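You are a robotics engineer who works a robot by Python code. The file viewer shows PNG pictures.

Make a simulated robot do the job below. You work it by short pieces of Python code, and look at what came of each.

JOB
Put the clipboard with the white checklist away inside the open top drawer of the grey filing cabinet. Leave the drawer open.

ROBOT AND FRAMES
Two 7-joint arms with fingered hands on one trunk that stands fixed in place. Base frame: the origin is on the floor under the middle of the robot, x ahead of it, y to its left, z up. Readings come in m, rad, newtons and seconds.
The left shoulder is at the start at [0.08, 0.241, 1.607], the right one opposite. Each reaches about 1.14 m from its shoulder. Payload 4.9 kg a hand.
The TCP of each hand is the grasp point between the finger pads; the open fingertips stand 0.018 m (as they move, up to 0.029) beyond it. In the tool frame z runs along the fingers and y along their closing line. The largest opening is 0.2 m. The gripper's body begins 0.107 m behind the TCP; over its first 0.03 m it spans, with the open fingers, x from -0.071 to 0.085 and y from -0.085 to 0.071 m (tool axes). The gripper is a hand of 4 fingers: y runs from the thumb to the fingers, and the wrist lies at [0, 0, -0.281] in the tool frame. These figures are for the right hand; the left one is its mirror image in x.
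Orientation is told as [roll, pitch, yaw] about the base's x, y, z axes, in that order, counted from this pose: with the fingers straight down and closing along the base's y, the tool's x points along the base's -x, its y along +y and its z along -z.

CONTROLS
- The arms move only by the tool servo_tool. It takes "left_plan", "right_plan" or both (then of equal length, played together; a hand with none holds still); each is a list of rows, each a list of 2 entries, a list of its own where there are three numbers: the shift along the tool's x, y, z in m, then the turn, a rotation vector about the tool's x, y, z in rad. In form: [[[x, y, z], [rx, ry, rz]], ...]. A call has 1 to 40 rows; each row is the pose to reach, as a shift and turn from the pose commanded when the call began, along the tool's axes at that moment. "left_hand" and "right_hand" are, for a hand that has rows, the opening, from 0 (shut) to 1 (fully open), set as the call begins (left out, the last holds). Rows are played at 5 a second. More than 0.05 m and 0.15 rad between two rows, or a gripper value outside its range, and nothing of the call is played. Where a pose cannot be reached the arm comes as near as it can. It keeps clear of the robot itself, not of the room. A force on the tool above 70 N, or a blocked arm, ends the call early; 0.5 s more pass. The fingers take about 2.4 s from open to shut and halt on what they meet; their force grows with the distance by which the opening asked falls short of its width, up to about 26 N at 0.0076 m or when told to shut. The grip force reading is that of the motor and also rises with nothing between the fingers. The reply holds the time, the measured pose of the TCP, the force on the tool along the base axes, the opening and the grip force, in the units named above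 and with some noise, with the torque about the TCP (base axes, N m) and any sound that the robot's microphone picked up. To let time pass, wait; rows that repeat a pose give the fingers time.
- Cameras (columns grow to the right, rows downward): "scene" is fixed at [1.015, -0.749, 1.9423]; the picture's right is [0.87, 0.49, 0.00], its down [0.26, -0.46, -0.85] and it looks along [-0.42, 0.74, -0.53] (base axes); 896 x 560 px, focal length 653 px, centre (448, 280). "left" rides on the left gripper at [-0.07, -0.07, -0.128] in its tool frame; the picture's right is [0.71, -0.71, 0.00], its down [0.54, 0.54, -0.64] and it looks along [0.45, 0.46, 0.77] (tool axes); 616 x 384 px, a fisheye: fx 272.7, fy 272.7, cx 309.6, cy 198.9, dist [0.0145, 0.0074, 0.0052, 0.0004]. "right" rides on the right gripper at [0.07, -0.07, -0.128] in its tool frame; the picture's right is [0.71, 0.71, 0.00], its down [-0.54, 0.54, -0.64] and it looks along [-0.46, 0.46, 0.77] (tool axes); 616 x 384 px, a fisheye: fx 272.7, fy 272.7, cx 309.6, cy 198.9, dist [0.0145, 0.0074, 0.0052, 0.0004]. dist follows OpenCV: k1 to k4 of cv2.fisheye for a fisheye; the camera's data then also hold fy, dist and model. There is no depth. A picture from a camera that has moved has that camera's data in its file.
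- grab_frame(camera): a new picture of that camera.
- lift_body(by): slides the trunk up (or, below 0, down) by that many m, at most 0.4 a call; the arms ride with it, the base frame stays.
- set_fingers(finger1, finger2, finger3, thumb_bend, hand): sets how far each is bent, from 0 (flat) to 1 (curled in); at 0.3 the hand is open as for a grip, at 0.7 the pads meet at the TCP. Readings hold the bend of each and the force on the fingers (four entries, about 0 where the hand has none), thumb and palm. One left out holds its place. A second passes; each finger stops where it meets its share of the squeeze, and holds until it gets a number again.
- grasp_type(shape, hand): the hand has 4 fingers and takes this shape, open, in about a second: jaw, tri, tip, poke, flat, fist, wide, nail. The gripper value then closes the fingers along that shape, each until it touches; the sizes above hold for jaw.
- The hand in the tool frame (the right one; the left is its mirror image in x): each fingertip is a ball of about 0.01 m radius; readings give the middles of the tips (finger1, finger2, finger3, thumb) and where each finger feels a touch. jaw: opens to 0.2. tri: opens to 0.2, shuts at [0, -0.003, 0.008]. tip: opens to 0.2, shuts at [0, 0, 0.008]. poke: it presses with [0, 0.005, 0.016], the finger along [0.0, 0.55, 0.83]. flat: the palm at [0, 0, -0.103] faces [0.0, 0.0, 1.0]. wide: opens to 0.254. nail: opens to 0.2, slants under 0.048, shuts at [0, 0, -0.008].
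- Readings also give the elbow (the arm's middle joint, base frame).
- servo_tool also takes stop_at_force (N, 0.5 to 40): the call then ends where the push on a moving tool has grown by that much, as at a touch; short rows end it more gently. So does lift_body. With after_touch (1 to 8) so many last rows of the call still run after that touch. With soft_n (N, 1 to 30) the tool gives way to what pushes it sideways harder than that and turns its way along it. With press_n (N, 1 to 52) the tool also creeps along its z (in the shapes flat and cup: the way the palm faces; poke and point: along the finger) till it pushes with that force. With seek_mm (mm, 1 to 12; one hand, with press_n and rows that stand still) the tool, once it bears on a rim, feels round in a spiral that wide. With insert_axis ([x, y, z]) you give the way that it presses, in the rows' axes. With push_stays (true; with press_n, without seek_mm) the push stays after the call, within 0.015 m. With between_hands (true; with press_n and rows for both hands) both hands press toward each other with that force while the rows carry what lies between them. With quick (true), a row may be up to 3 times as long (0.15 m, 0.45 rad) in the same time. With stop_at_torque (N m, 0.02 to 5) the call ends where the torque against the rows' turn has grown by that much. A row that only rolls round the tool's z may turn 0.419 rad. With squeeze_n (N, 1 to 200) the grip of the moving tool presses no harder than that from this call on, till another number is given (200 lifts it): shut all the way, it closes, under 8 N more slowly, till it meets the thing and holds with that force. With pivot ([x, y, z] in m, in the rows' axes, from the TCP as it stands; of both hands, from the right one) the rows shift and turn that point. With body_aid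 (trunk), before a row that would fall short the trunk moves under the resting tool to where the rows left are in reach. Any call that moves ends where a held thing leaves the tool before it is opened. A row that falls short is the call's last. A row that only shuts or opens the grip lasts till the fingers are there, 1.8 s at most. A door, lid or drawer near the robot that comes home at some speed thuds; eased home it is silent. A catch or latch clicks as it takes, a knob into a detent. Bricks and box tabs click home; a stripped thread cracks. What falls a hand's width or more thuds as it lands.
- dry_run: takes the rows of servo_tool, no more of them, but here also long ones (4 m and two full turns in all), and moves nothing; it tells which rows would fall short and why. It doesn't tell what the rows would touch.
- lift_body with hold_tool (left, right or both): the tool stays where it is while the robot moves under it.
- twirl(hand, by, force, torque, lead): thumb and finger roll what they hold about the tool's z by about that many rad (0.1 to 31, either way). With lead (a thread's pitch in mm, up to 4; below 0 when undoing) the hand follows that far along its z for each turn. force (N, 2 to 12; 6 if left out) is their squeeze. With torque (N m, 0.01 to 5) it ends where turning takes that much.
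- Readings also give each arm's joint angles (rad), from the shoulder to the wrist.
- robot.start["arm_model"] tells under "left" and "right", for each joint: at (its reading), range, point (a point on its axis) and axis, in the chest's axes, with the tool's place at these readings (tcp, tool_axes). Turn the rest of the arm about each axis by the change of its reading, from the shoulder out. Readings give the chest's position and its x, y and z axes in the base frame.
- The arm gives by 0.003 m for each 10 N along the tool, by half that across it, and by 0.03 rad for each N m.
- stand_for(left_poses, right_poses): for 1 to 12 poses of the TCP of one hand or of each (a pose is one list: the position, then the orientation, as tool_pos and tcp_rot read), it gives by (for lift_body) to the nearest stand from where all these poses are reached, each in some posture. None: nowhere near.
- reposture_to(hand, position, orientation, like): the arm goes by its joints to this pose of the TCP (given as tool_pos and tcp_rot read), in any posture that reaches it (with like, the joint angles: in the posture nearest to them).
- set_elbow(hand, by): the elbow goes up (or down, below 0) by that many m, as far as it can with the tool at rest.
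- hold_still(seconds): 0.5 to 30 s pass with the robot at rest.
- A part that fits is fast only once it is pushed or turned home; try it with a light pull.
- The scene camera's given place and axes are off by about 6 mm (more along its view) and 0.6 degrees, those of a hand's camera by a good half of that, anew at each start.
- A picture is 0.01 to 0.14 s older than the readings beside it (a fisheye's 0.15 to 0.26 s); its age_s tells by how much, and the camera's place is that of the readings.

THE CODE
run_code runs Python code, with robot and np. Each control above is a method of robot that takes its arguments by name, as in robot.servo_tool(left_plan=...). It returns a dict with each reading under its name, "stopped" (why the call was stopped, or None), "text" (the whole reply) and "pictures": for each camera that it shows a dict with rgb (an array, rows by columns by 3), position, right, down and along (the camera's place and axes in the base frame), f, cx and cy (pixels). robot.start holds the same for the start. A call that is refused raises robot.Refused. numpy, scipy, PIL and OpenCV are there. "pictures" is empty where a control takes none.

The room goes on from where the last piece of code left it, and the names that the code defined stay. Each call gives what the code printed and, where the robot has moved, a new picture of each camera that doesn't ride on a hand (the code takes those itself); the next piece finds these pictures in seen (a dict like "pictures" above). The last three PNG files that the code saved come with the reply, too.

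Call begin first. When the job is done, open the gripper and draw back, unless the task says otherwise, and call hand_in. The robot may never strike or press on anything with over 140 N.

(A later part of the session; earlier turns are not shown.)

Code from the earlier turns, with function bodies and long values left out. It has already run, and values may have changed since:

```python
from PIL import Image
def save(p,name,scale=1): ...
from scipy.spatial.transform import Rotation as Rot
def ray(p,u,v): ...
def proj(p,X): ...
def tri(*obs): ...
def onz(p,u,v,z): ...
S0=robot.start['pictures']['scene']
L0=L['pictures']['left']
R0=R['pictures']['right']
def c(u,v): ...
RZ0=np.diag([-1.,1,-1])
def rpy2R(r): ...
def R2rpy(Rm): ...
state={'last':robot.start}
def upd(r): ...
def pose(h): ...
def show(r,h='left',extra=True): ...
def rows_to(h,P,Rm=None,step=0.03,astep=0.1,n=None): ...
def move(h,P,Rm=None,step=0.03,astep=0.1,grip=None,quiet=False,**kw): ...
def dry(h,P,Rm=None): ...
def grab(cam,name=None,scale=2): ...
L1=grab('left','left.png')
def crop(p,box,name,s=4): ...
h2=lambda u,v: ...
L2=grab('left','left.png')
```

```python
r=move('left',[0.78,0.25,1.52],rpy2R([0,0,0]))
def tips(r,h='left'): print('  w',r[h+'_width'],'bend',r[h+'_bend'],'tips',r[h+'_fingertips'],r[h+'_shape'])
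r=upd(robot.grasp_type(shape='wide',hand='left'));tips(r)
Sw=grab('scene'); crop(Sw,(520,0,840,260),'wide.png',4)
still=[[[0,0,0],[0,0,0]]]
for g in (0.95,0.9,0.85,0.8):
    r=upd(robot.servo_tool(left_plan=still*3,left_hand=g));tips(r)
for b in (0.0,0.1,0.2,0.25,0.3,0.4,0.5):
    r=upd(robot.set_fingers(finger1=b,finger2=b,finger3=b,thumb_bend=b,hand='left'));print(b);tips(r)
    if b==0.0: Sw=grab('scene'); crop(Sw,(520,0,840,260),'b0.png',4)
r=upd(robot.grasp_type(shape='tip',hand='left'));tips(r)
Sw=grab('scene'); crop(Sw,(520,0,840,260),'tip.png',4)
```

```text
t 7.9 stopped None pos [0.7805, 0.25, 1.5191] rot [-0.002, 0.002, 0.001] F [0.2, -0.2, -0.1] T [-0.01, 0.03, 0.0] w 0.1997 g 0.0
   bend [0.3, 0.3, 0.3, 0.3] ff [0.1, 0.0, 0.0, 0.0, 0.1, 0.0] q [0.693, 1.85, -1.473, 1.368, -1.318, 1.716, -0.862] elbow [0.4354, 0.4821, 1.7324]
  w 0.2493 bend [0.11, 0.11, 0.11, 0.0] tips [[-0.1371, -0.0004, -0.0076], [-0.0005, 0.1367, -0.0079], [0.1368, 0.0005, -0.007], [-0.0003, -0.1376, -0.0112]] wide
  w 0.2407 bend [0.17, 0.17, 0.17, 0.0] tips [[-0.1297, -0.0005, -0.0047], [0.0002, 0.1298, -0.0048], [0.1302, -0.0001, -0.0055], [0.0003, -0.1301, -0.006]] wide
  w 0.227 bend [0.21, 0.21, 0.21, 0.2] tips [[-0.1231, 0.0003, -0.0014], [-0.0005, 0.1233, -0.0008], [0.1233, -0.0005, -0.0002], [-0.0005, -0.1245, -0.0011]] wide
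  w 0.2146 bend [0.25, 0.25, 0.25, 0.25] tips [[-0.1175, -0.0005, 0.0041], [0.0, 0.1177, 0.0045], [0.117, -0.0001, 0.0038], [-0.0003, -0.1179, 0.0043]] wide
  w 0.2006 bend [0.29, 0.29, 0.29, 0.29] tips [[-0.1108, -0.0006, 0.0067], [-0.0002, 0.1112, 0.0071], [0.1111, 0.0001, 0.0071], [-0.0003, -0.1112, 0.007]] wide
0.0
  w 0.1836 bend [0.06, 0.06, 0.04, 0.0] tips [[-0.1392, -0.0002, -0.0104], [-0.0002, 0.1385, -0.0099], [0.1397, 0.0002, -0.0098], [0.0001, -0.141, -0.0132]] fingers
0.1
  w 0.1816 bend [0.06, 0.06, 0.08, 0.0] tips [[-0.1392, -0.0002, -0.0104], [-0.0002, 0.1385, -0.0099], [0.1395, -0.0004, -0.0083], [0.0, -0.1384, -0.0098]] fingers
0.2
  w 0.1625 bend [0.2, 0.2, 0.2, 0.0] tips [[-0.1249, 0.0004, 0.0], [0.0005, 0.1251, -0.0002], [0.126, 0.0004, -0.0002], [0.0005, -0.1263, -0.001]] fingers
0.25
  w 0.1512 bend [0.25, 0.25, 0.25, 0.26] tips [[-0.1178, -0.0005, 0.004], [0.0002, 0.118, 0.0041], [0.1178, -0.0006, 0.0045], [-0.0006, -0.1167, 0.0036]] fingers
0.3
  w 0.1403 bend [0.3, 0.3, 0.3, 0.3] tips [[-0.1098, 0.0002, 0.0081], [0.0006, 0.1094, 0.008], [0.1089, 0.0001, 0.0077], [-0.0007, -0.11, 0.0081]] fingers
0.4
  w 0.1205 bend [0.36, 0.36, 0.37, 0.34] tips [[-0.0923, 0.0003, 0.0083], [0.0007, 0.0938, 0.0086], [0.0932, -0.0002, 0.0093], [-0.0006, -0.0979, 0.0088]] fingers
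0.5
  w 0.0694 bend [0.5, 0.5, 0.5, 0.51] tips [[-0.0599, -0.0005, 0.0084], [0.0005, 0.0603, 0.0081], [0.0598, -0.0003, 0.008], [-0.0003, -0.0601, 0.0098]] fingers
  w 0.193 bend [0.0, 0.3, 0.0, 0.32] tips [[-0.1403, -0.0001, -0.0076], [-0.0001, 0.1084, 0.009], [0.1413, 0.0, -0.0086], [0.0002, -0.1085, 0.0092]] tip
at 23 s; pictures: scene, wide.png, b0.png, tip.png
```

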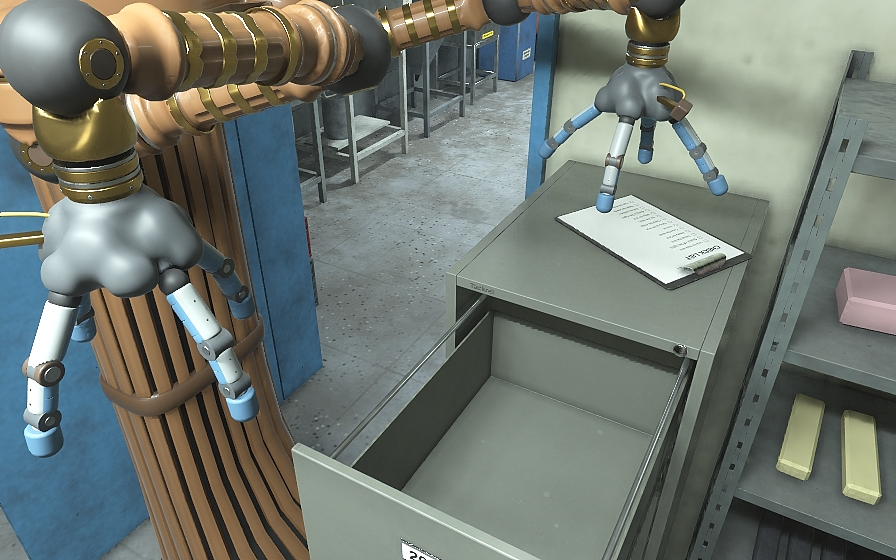

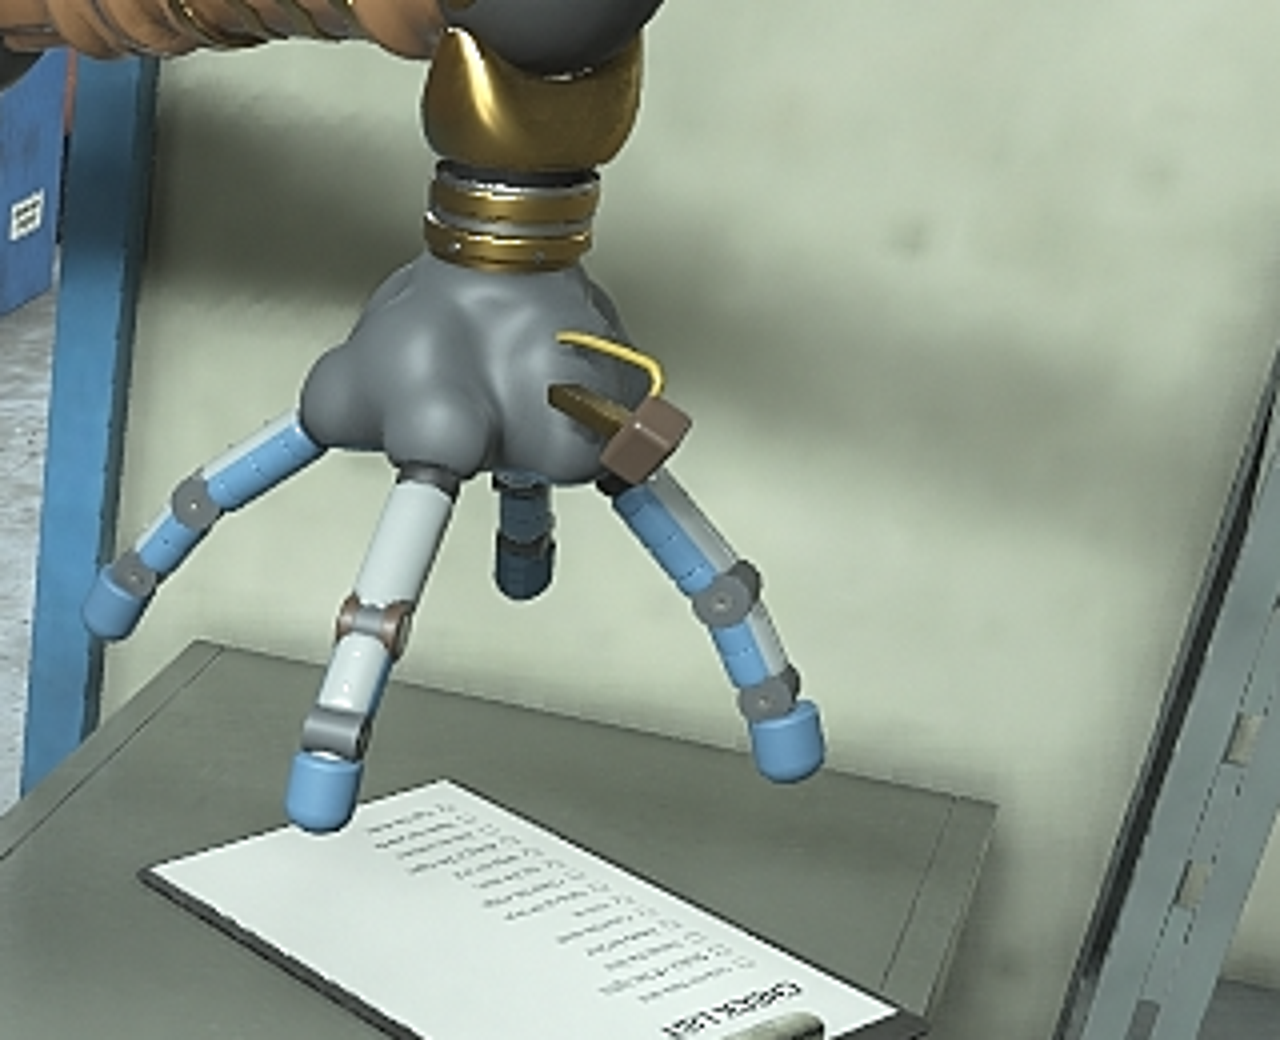

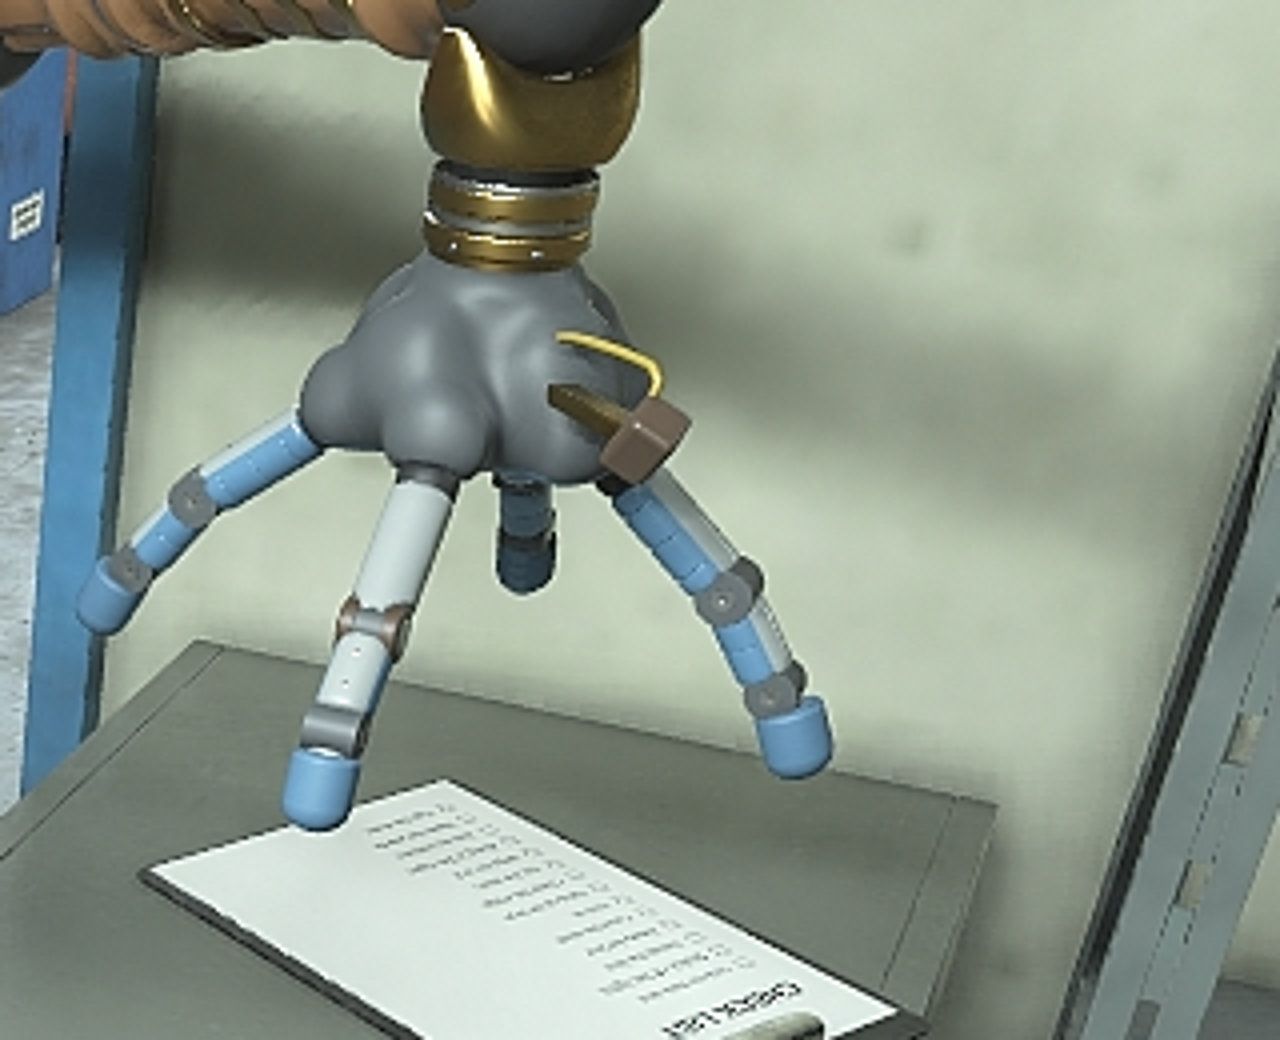

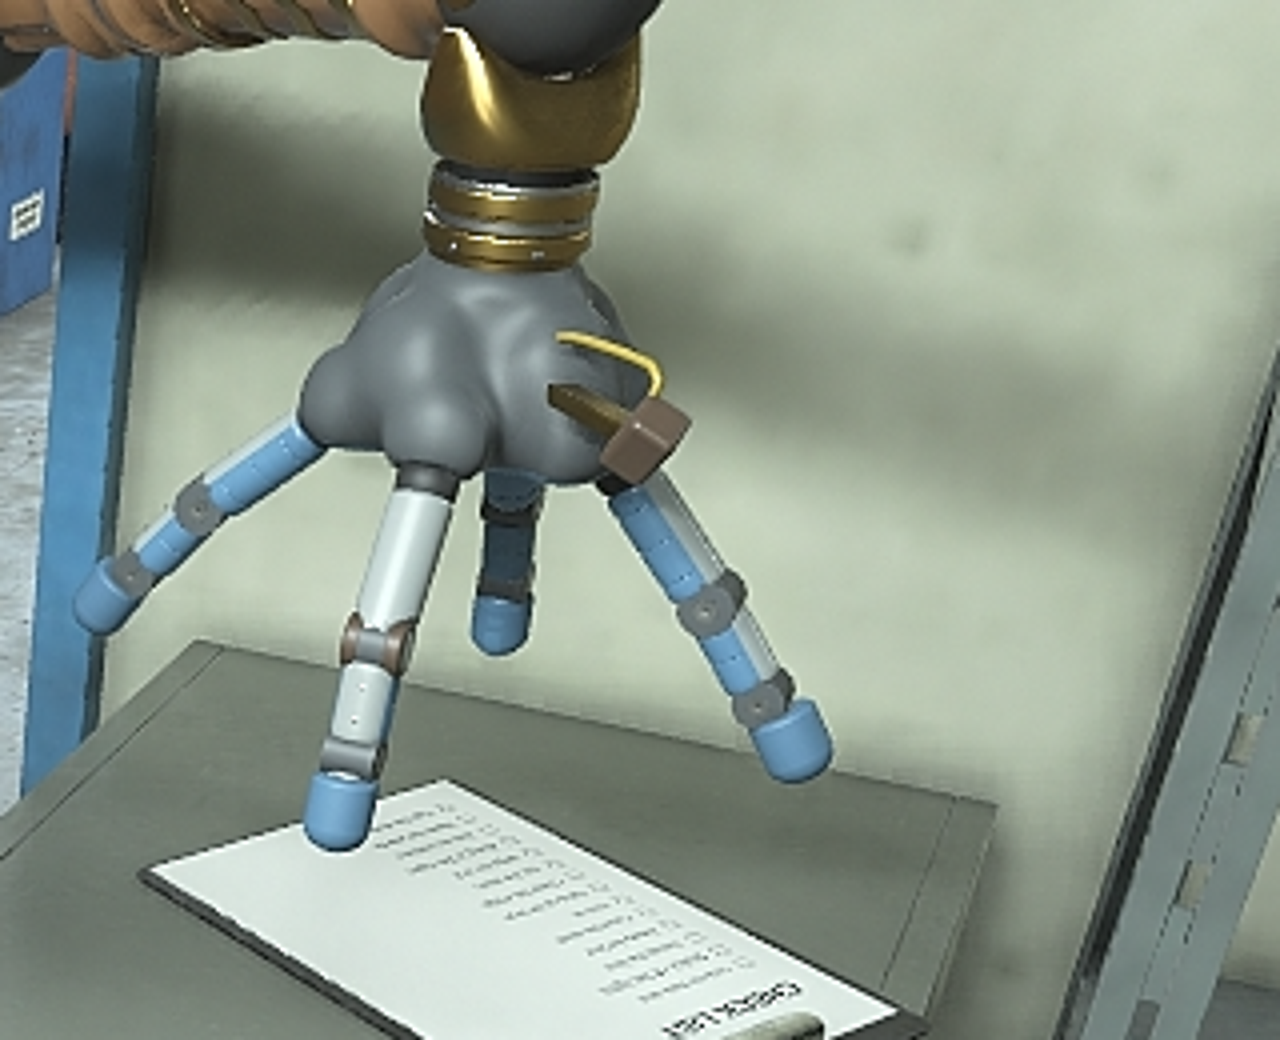

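```python
r=upd(robot.servo_tool(left_plan=still*5,left_hand=0.5));tips(r)
Sw=grab('scene'); crop(Sw,(520,0,840,260),'tip.png',3)
for b in (0.7,0.8,0.9,1.0):
    r=upd(robot.set_fingers(finger1=b,hand='left'));
    r=upd(robot.hold_still(seconds=1));print(b);tips(r)
    if b==0.8: Sw=grab('scene'); crop(Sw,(520,0,840,260),'b0.png',3)
Sw=grab('scene'); crop(Sw,(520,0,840,260),'wide.png',3)
print(r['text'])
```

```text
w 0.0996 bend [0.0, 0.5, 0.0, 0.5] tips [[-0.1434, -0.0002, -0.0128], [0.0004, 0.06, 0.0079], [0.1398, -0.0001, -0.0085], [0.0002, -0.06, 0.0076]] tip
0.7
  w 0.0677 bend [0.49, 0.5, 0.0, 0.5] tips [[-0.056, -0.0001, 0.0183], [0.0004, 0.06, 0.0079], [0.1398, -0.0001, -0.0085], [0.0003, -0.0602, 0.0093]] fingers
0.8
  w 0.0489 bend [0.8, 0.5, 0.0, 0.5] tips [[0.0102, 0.0005, -0.0103], [0.0004, 0.06, 0.0079], [0.1398, -0.0001, -0.0085], [0.0003, -0.0602, 0.0093]] fingers
0.9
  w 0.0616 bend [0.9, 0.5, 0.0, 0.5] tips [[0.0212, 0.0002, -0.0334], [0.0004, 0.06, 0.0079], [0.1398, -0.0001, -0.0085], [0.0003, -0.0602, 0.0093]] fingers
1.0
  w 0.0777 bend [1.0, 0.5, 0.0, 0.5] tips [[0.0265, 0.0007, -0.0569], [0.0004, 0.06, 0.0079], [0.1398, -0.0001, -0.0085], [0.0003, -0.0602, 0.0093]] fingers
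time: 35.4
left_tool_pos: [0.7804, 0.25, 1.5189]
left_tcp_rot: [-0.002, 0.004, 0.0]
left_force: [-1.1, -0.5, -1.2]
left_mean force: [-0.04, 0.18, -0.16]
left_ft_torque: [0.02, 0.0, -0.03]
left_width: 0.0777
left_grip_force: 0.0
left_shape: fingers
left_bend: [1.0, 0.5, 0.0, 0.5]
left_finger forces: [0.0, 0.0, 0.0, 0.0, 0.0, 0.1]
left_fingertips: [[0.0265, 0.0007, -0.0569], [0.0004, 0.06, 0.0079], [0.1398, -0.0001, -0.0085], [0.0003, -0.0602, 0.0093]]
left_joint angles: [0.693, 1.85, -1.473, 1.368, -1.316, 1.716, -0.862]
left_elbow: [0.4354, 0.4821, 1.7324]
right_tool_pos: [0.536, -0.4661, 1.5436]
right_tcp_rot: [-0.001, 0.001, 0.0]
right_force: [0.1, 0.5, 0.4]
right_mean force: [0.02, 0.14, -0.17]
right_ft_torque: [-0.03, -0.03, 0.0]
right_width: 0.1997
right_grip_force: 0.1
right_shape: jaw
right_bend: [0.3, 0.3, 0.3, 0.3]
right_finger forces: [0.0, 0.0, 0.0, 0.0, 0.1, 0.1]
right_fingertips: [[0.1086, -0.0004, 0.0079], [-0.0005, 0.109, 0.008], [-0.1096, 0.0, 0.0076], [0.0, -0.1091, 0.0077]]
right_joint angles: [-0.518, 1.854, 1.258, 1.963, 1.189, 1.737, 0.049]
right_elbow: [0.4682, -0.0628, 1.7437]
trunk travel left (down, up): [-0.625, 0.215]
chest position: [0.0081, 0.001, 1.607]
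chest axes: [[1.0, 0.0, -0.0053], [0.0, 1.0, -0.0008], [0.0053, 0.0008, 1.0]]
at 35 s; pictures: scene, tip.png, b0.png, wide.png
```

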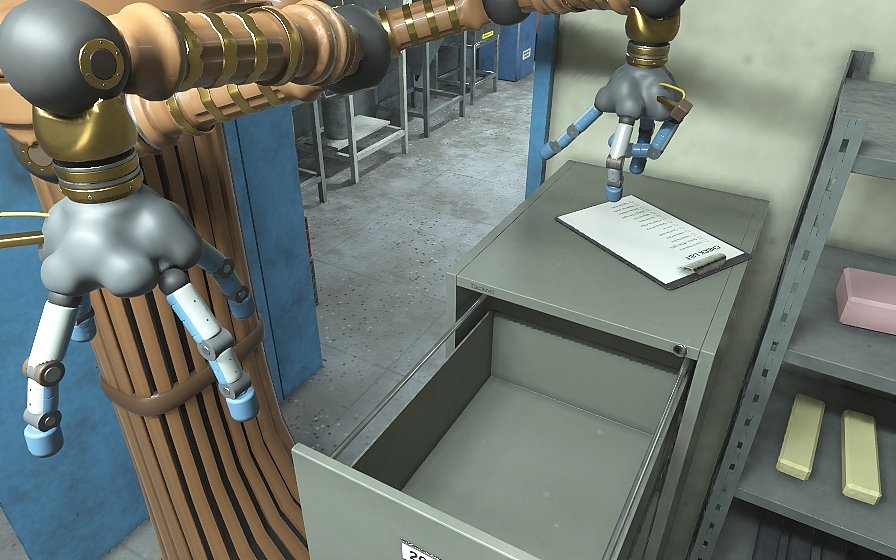

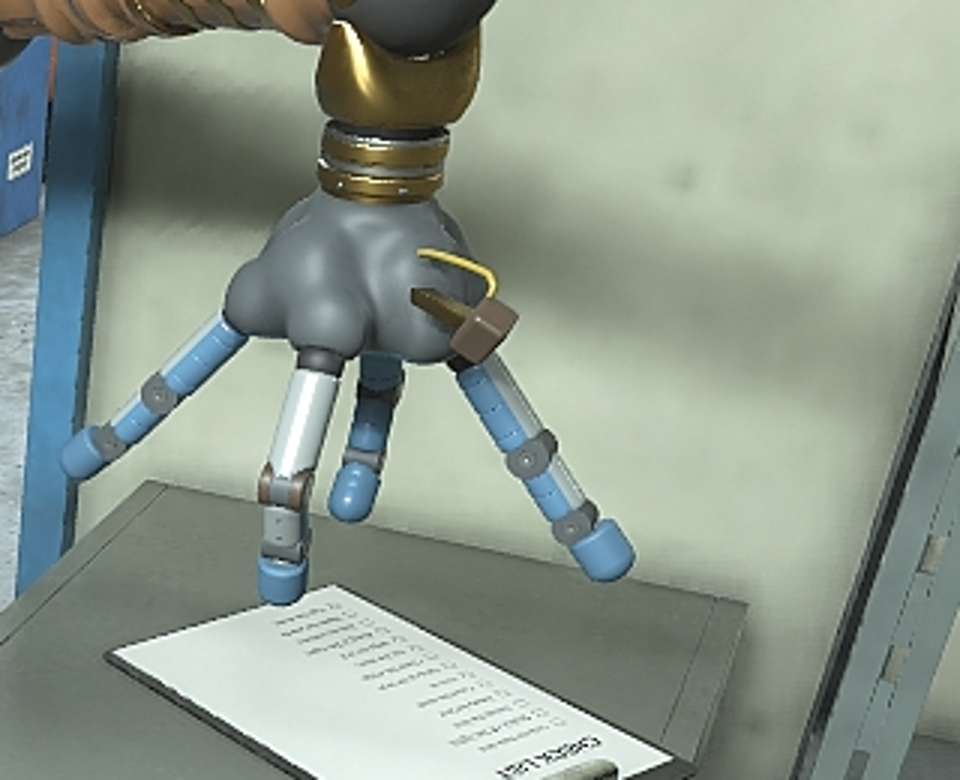

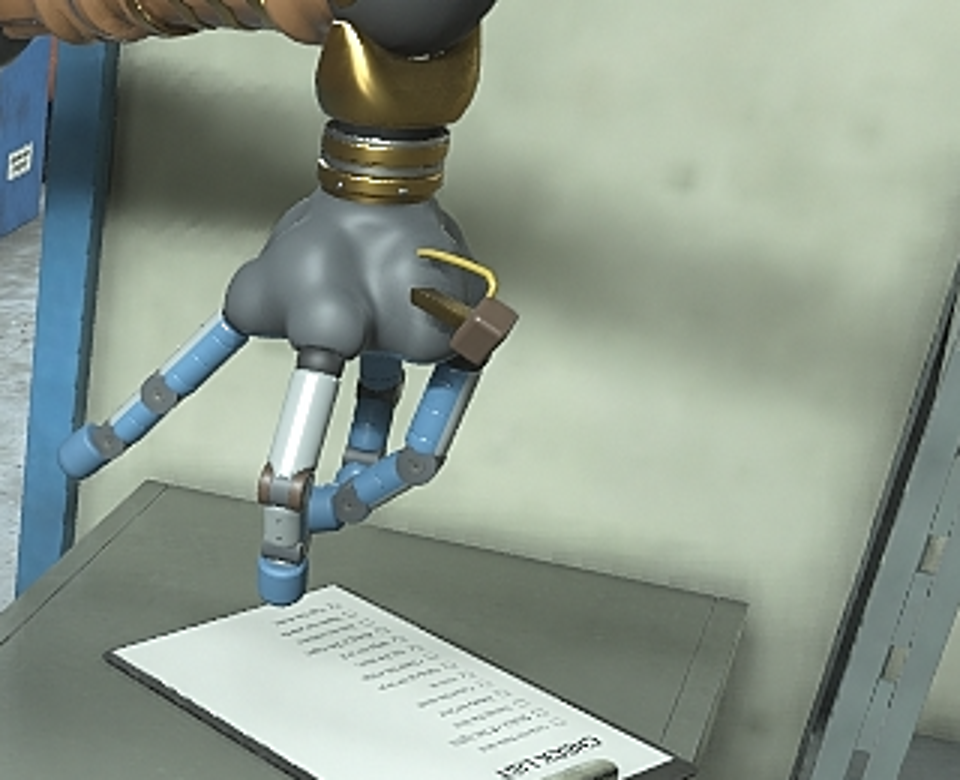

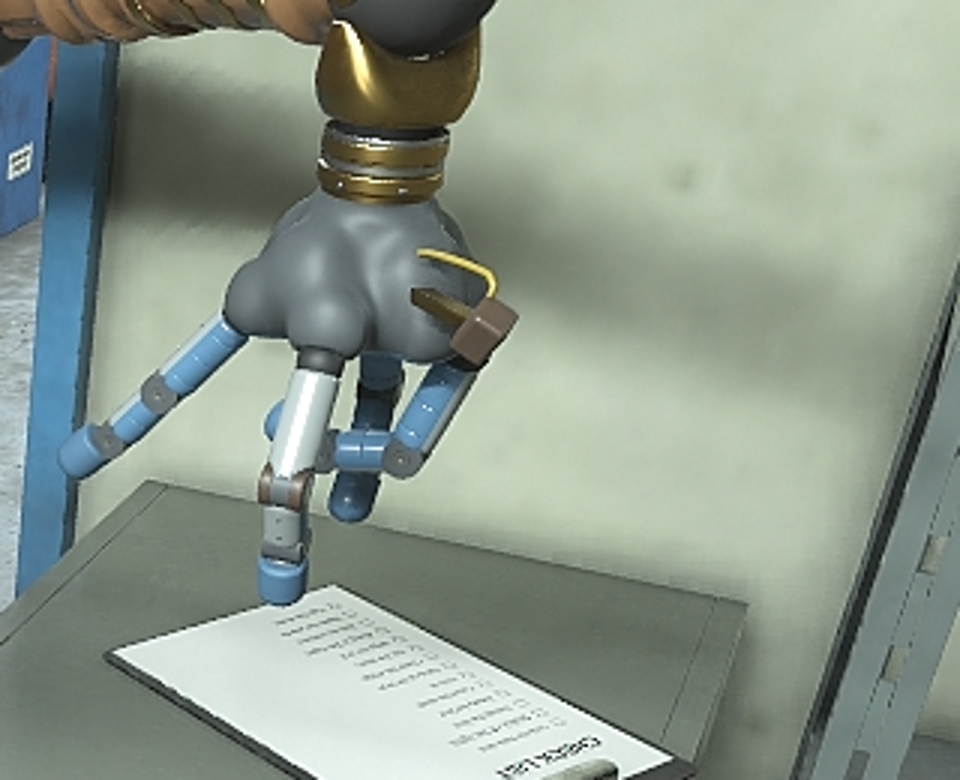

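```python
r=upd(robot.grasp_type(shape='jaw',hand='left'))
dry('right',[0.33,-0.80,1.55],rpy2R([0,0,-0.6]))
r=move('right',[0.33,-0.80,1.55],rpy2R([0,0,-0.6]))
dry('left',[0.76,-0.10,1.50],rpy2R([0,0,0]))
r=move('left',[0.78,0.0,1.50],rpy2R([0,0,0]))
robot.hold_still(seconds=0.5)
L3=grab('left','left.png')
r=move('left',[0.72,-0.16,1.46],rpy2R([0,0,0]))
robot.hold_still(seconds=0.5)
L4=grab('left','left2.png')
```

```text
every row is in reach
right fingertips at the last pose, as now bent (base frame): [[0.239, -0.739, 1.542], [0.39, -0.711, 1.542], [0.419, -0.862, 1.542], [0.266, -0.891, 1.542]]
t 40.6 stopped None pos [0.3269, -0.8029, 1.5492] rot [0.002, -0.005, -0.599] F [0.0, -0.6, -0.1] T [-0.04, 0.0, -0.02] w 0.1997 g 0.1
   bend [0.3, 0.3, 0.3, 0.3] ff [0.0, 0.0, 0.1, 0.1, 0.0, 0.0] q [0.335, 1.925, 1.415, 1.637, 1.211, 1.695, 0.148] elbow [0.459, -0.4201, 1.7656]
every row is in reach
left fingertips at the last pose, as now bent (base frame): [[0.867, -0.096, 1.495], [0.758, 0.013, 1.494], [0.648, -0.096, 1.494], [0.758, -0.206, 1.495]]
t 43.4 stopped None pos [0.7772, 0.0047, 1.5027] rot [-0.004, 0.002, 0.001] F [-0.5, 0.2, 0.3] T [0.03, -0.05, -0.01] w 0.1997 g 0.1
   bend [0.3, 0.3, 0.3, 0.3] ff [0.0, 0.0, 0.1, 0.0, 0.0, 0.0] q [0.291, 1.845, -1.536, 1.241, -1.323, 1.682, -0.6] elbow [0.5042, 0.3275, 1.7271]
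t 45.8 stopped None pos [0.7193, -0.161, 1.4589] rot [-0.001, -0.006, -0.001] F [-0.7, 0.6, 0.5] T [0.0, 0.04, 0.0] w 0.1997 g 0.0
   bend [0.3, 0.3, 0.3, 0.3] ff [0.0, 0.1, 0.1, 0.1, 0.0, 0.1] q [0.023, 1.805, -1.593, 1.203, -1.353, 1.628, -0.389] elbow [0.5148, 0.2129, 1.709]
at 46 s; pictures: scene, left.png, left2.png
```

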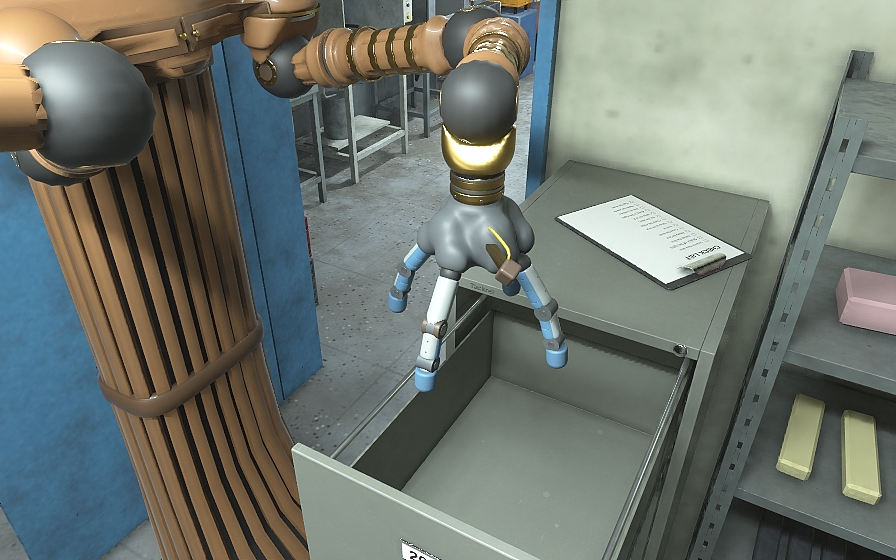

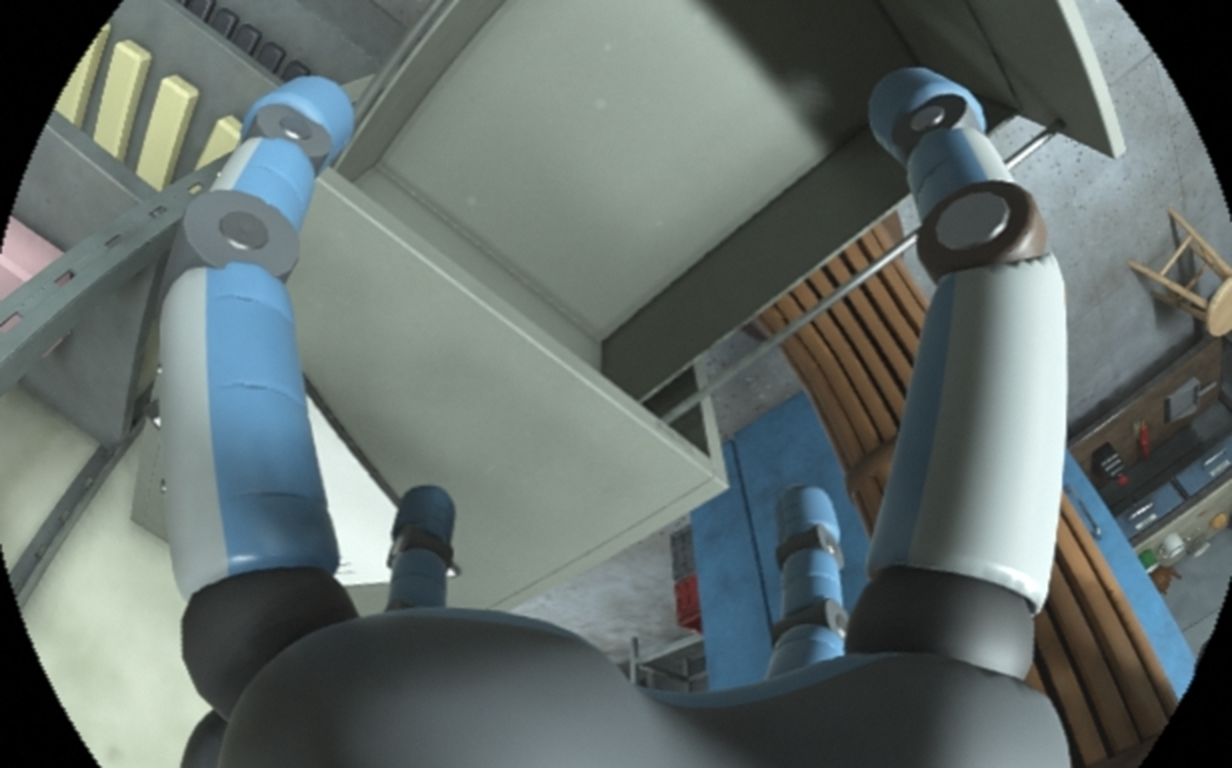

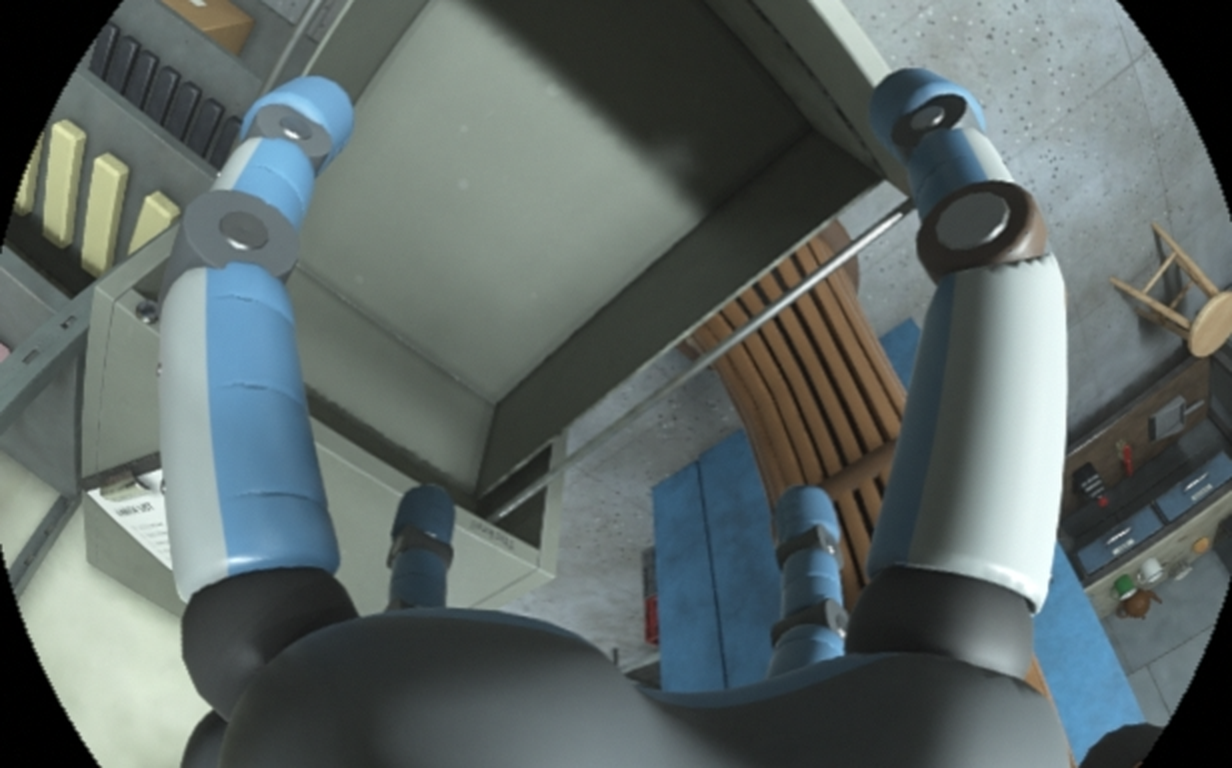

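```python
print('floor back left',tri((L3,*h2(602,341)),(L4,*h2(496,404))), tri((L3,*h2(602,341)),(L4,*h2(496,404)),(S0,491,376),(R0,*h2(866,440))))
print('cab front left',tri((L3,*h2(728,487)),(L4,*h2(555,577))),tri((L3,*h2(728,487)),(L4,*h2(555,577)),(S0,*c(66,570))))
print('spot',tri((L3,*h2(600,104)),(L4,*h2(463,184)),(S0,547,494)))
print('front panel top left',tri((L3,*h2(1125,152)),(S0,293,447),(R0,*h2(750,292))))
print('rail front left',tri((L3,*h2(1057,127)),(S0,333,457)))
for z in (1.05,1.06,1.07,1.08):
    print(z,'FL',onz(L4,*h2(812,128),z),'BL',onz(L4,*h2(496,404),z),onz(L3,*h2(602,341),z),'BR',onz(L3,*h2(381,161),z),onz(R0,*h2(729,524),z))
print('BR',tri((L3,*h2(381,161)),(R0,*h2(729,524))))
for z in (1.27,1.28): print('rails',onz(S0,333,457,z),onz(S0,484,297,z),onz(S0,686,362,z),onz(S0,607,558,z), onz(L4,*h2(910,205),z),onz(L4,*h2(490,520),z))
for z in (1.19,1.2,1.21): print('wall',onz(L4,*h2(884,180),z),onz(L4,*h2(478,497),z),onz(S0,493,311,z),onz(S0,353,467,z))
# shelf upright: plane through camera & vertical
def vline(p,u,v):
    o,d=ray(p,u,v); return o[:2],d[:2]/np.linalg.norm(d[:2])
def isect(a,b):
    t=np.linalg.solve(np.c_[a[1],-b[1]],b[0]-a[0]); return a[0]+t[0]*a[1]
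print('upright left edge',isect(vline(S0,780,300),vline(L3,*h2(60,350))), isect(vline(S0,780,300),vline(L4,*h2(40,390))))
```

```text
floor back left (array([0.5644, 0.2477, 1.0031]), [0.0002, 0.0002]) (array([0.5901, 0.2025, 1.0588]), [0.0158, 0.0045, 0.0126, 0.0154])
cab front left (array([0.522 , 0.1223, 1.3199]), [0.0001, 0.0001]) (array([0.5178, 0.1247, 1.3207]), [0.0038, 0.0034, 0.0071])
spot (array([0.7869, 0.018 , 1.003 ]), [0.003, 0.0025, 0.0052])
front panel top left (array([ 0.5401, -0.3199,  1.2985]), [0.0063, 0.0041, 0.0028])
rail front left (array([ 0.5763, -0.2856,  1.2653]), [0.0054, 0.0054])
1.05 FL [ 0.5847 -0.2946  1.05  ] BL [0.5821 0.2093 1.05  ] [0.5856 0.2244 1.05  ] BR [0.9349 0.2204 1.05  ] [0.9106 0.2047 1.05  ]
1.06 FL [ 0.5885 -0.2934  1.06  ] BL [0.586  0.2011 1.06  ] [0.5901 0.2194 1.06  ] BR [0.9334 0.2155 1.06  ] [0.9035 0.1929 1.06  ]
1.07 FL [ 0.5923 -0.2923  1.07  ] BL [0.5898 0.1928 1.07  ] [0.5946 0.2144 1.07  ] BR [0.9319 0.2106 1.07  ] [0.8964 0.181  1.07  ]
1.08 FL [ 0.596  -0.2911  1.08  ] BL [0.5936 0.1846 1.08  ] [0.5991 0.2094 1.08  ] BR [0.9303 0.2057 1.08  ] [0.8893 0.1692 1.08  ]
BR (array([0.9365, 0.2394, 1.0176]), [0.0045, 0.0045])
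rails [ 0.5728 -0.2865  1.27  ] [0.5729 0.1632 1.27  ] [0.9422 0.1554 1.27  ] [ 0.9432 -0.2519  1.27  ] [ 0.5843 -0.2929  1.27  ] [0.583  0.1549 1.27  ]
rails [ 0.5794 -0.2934  1.28  ] [0.5795 0.1496 1.28  ] [0.9433 0.142  1.28  ] [ 0.9443 -0.2593  1.28  ] [ 0.5907 -0.291   1.28  ] [0.5895 0.1427 1.28  ]
wall [ 0.5662 -0.3009  1.19  ] [0.5669 0.2264 1.19  ] [0.5592 0.2353 1.19  ] [ 0.5583 -0.2323  1.19  ]
wall [ 0.5718 -0.2992  1.2   ] [0.5724 0.2149 1.2   ] [0.5653 0.2222 1.2   ] [ 0.5644 -0.2392  1.2   ]
wall [ 0.5773 -0.2974  1.21  ] [0.578  0.2033 1.21  ] [0.5713 0.2091 1.21  ] [ 0.5704 -0.246   1.21  ]
upright left edge [1.0503 0.3559] [1.0496 0.3338]
at 46 s; pictures: none, as the robot has not moved
```

```python
crop(L2,(140,70,340,200),'a.png',7); crop(L1,(150,10,320,110),'b.png',8)
for z in (1.322,1.326):
    print(z)
    for n,o in dict(pA=[(L0,481,67),(L1,483,478)],pB=[(L1,711,432),(L2,740,581)],pC=[(L1,607,61),(L2,645,216)],lipC=[(L1,527,127),(L2,538,298)],lipD=[(L1,384,183),(L2,362,352)]).items():
        print(n,[onz(p,*h2(u,v),z) for p,u,v in o],tri(*[(p,*h2(u,v)) for p,u,v in o]))
```

```text
1.322
pA [array([0.7172, 0.6093, 1.322 ]), array([0.7158, 0.6079, 1.322 ])] (array([0.7164, 0.6087, 1.322 ]), [0.001, 0.001])
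pB [array([0.6147, 0.4229, 1.322 ]), array([0.6162, 0.4212, 1.322 ])] (array([0.6123, 0.4239, 1.3193]), [0.0004, 0.0004])
pC [array([0.8745, 0.2812, 1.322 ]), array([0.8747, 0.2802, 1.322 ])] (array([0.8742, 0.281 , 1.3199]), [0.0004, 0.0004])
lipC [array([0.881 , 0.3418, 1.322 ]), array([0.8804, 0.3413, 1.322 ])] (array([0.8807, 0.3414, 1.3224]), [0.0004, 0.0004])
lipD [array([0.929 , 0.4301, 1.322 ]), array([0.928, 0.429, 1.322])] (array([0.9285, 0.4301, 1.3212]), [0.0007, 0.0007])
1.326
pA [array([0.7167, 0.6084, 1.326 ]), array([0.7179, 0.6036, 1.326 ])] (array([0.7164, 0.6087, 1.322 ]), [0.001, 0.001])
pB [array([0.6181, 0.4209, 1.326 ]), array([0.6223, 0.4176, 1.326 ])] (array([0.6123, 0.4239, 1.3193]), [0.0004, 0.0004])
pC [array([0.8747, 0.2809, 1.326 ]), array([0.8759, 0.2793, 1.326 ])] (array([0.8742, 0.281 , 1.3199]), [0.0004, 0.0004])
lipC [array([0.8811, 0.3407, 1.326 ]), array([0.8815, 0.3392, 1.326 ])] (array([0.8807, 0.3414, 1.3224]), [0.0004, 0.0004])
lipD [array([0.9285, 0.428 , 1.326 ]), array([0.9282, 0.4252, 1.326 ])] (array([0.9285, 0.4301, 1.3212]), [0.0007, 0.0007])
at 46 s; pictures: a.png, b.png
```

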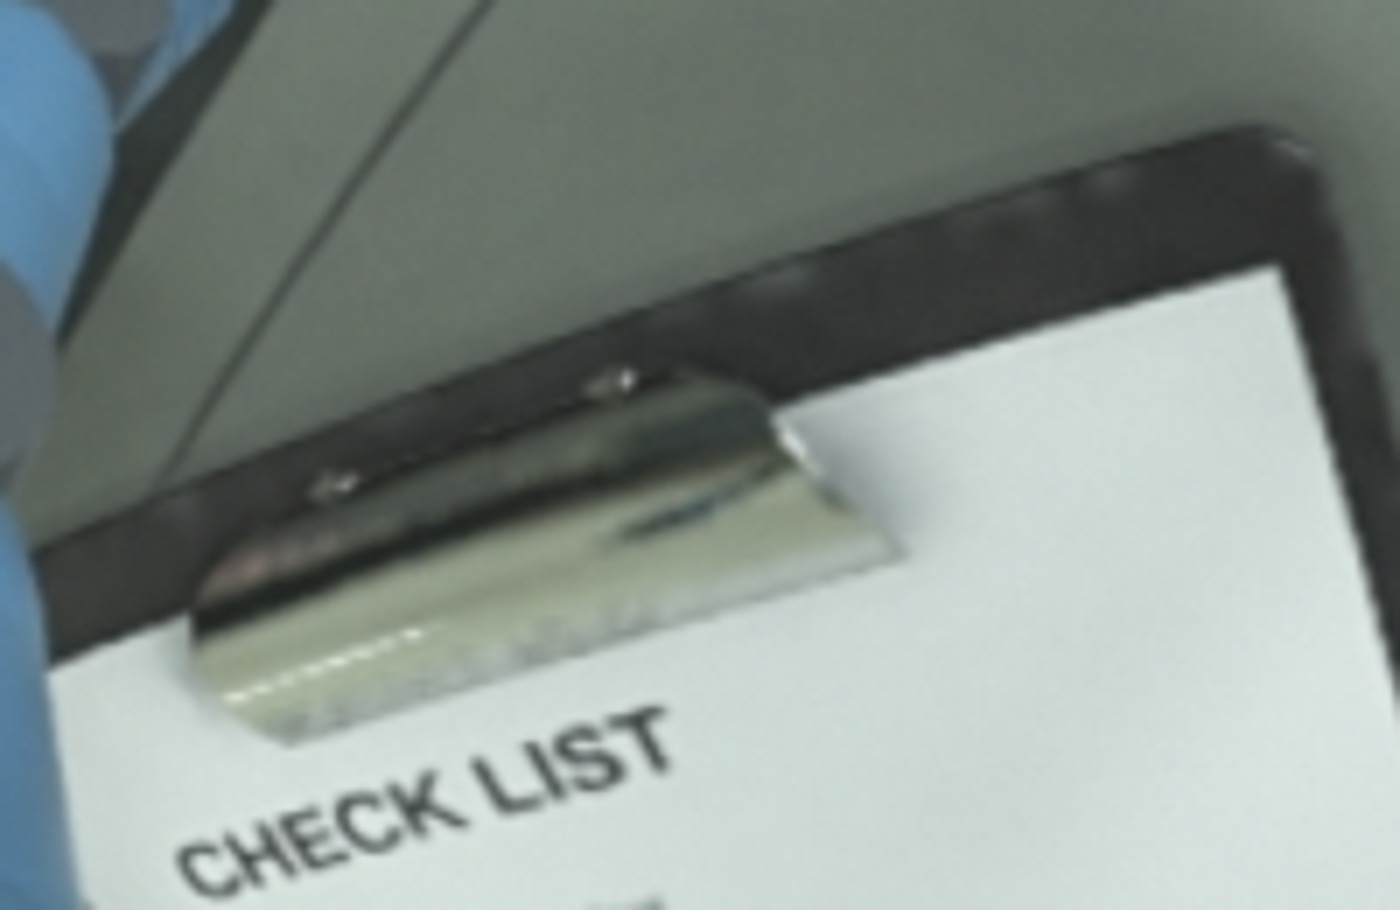

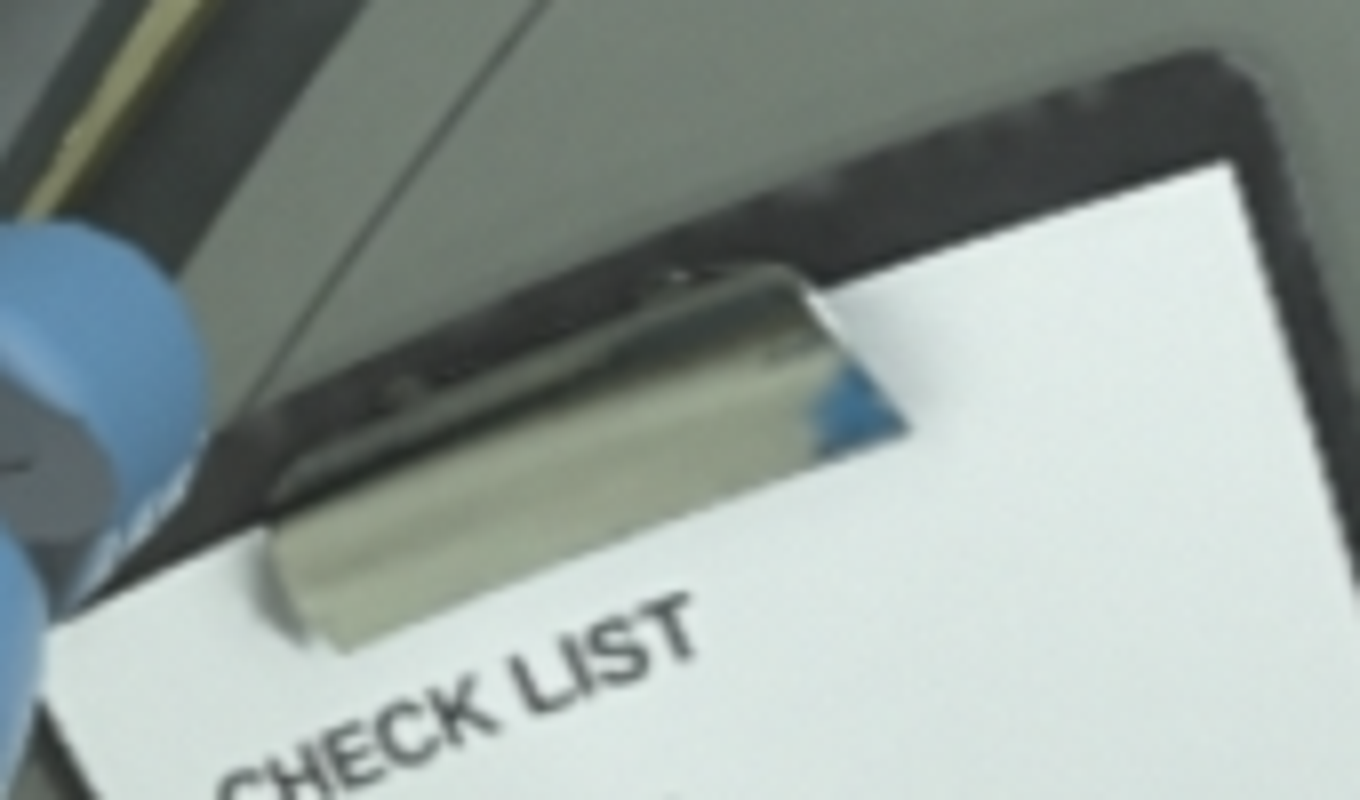

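```python
ang=np.radians(-28.6); u_=np.array([np.cos(ang),np.sin(ang),0]); v_=np.array([-np.sin(ang),np.cos(ang),0])
lip=np.array([0.9046,0.3858,1.322])
def loc(X): d=X-lip; return np.array([d@u_,d@v_,d[2]])
a7=lambda u,v:(140+u/7-0.43,70+v/7-0.43); b8=lambda u,v:(150+u/8-0.44,10+v/8-0.44); s12=lambda u,v:(660+u/12-0.46,235+v/12-0.46)
print('rivet1',loc(onz(L2,*a7(612,383),1.323)),'rivet2',loc(onz(L2,*a7(335,485),1.323)))
print('edge',loc(onz(L2,*a7(700,275),1.322)),loc(onz(L2,*a7(300,445),1.322)),'side',loc(onz(L2,*a7(1375,400),1.322)))
print('glint',loc(tri((L2,*a7(790,435)),(L1,*b8(815,297)))[0]))
# scene offset from paper corner C
off=np.array([0.8745,0.2807,1.322])-onz(S0,*s12(75,590),1.322); print('off',off)
def onplane(p,u,v,P,n,off=0):
    o,d=ray(p,u,v); o=o+off; return o+d*((P-o)@n)/(d@n)
for uv in[(205,400),(260,385),(330,385),(385,405),(420,440),(480,475)]:
    print(uv,[loc(onplane(S0,*s12(*uv),lip+v_*w,v_,off)) for w in(-0.05,-0.045,-0.04)])
Pc=lip+0.021*u_
print(Pc)
dry('left',[0.85,0.25,1.46],rpy2R([0,0,ang]))
print(robot.stand_for(left_poses=[[Pc[0],Pc[1],1.34,0,0,ang]]))
```

```text
rivet1 [ 0.035  -0.0246  0.001 ] rivet2 [0.0349 0.0183 0.001 ]
edge [ 0.0443 -0.0407  0.    ] [0.0417 0.0208 0.    ] side [ 0.0042 -0.1139  0.    ]
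glint [ 0.0249 -0.0466  0.0106]
off [ 0.0069 -0.0091  0.    ]
(205, 400) [array([-0.0023, -0.05  ,  0.0013]), array([-0.006 , -0.045 , -0.0021]), array([-0.0096, -0.04  , -0.0056])]
(260, 385) [array([ 0.0066, -0.05  ,  0.0086]), array([ 0.0031, -0.045 ,  0.0052]), array([-0.0005, -0.04  ,  0.0018])]
(330, 385) [array([ 0.0186, -0.05  ,  0.0147]), array([ 0.0151, -0.045 ,  0.0113]), array([ 0.0116, -0.04  ,  0.0079])]
(385, 405) [array([ 0.0286, -0.05  ,  0.0163]), array([ 0.0251, -0.045 ,  0.0129]), array([ 0.0217, -0.04  ,  0.0096])]
(420, 440) [array([ 0.0357, -0.05  ,  0.0139]), array([ 0.0323, -0.045 ,  0.0105]), array([ 0.0289, -0.04  ,  0.0071])]
(480, 475) [array([ 0.0469, -0.05  ,  0.0136]), array([ 0.0436, -0.045 ,  0.0102]), array([ 0.0402, -0.04  ,  0.0069])]
[0.923  0.3757 1.322 ]
every row is in reach
left fingertips at the last pose, as now bent (base frame): [[0.947, 0.198, 1.453], [0.904, 0.346, 1.453], [0.755, 0.303, 1.453], [0.799, 0.153, 1.452]]
{'stopped': None, 'text': 'by: None', 'by': None, 'pictures': {}}
at 46 s; pictures: scene
```

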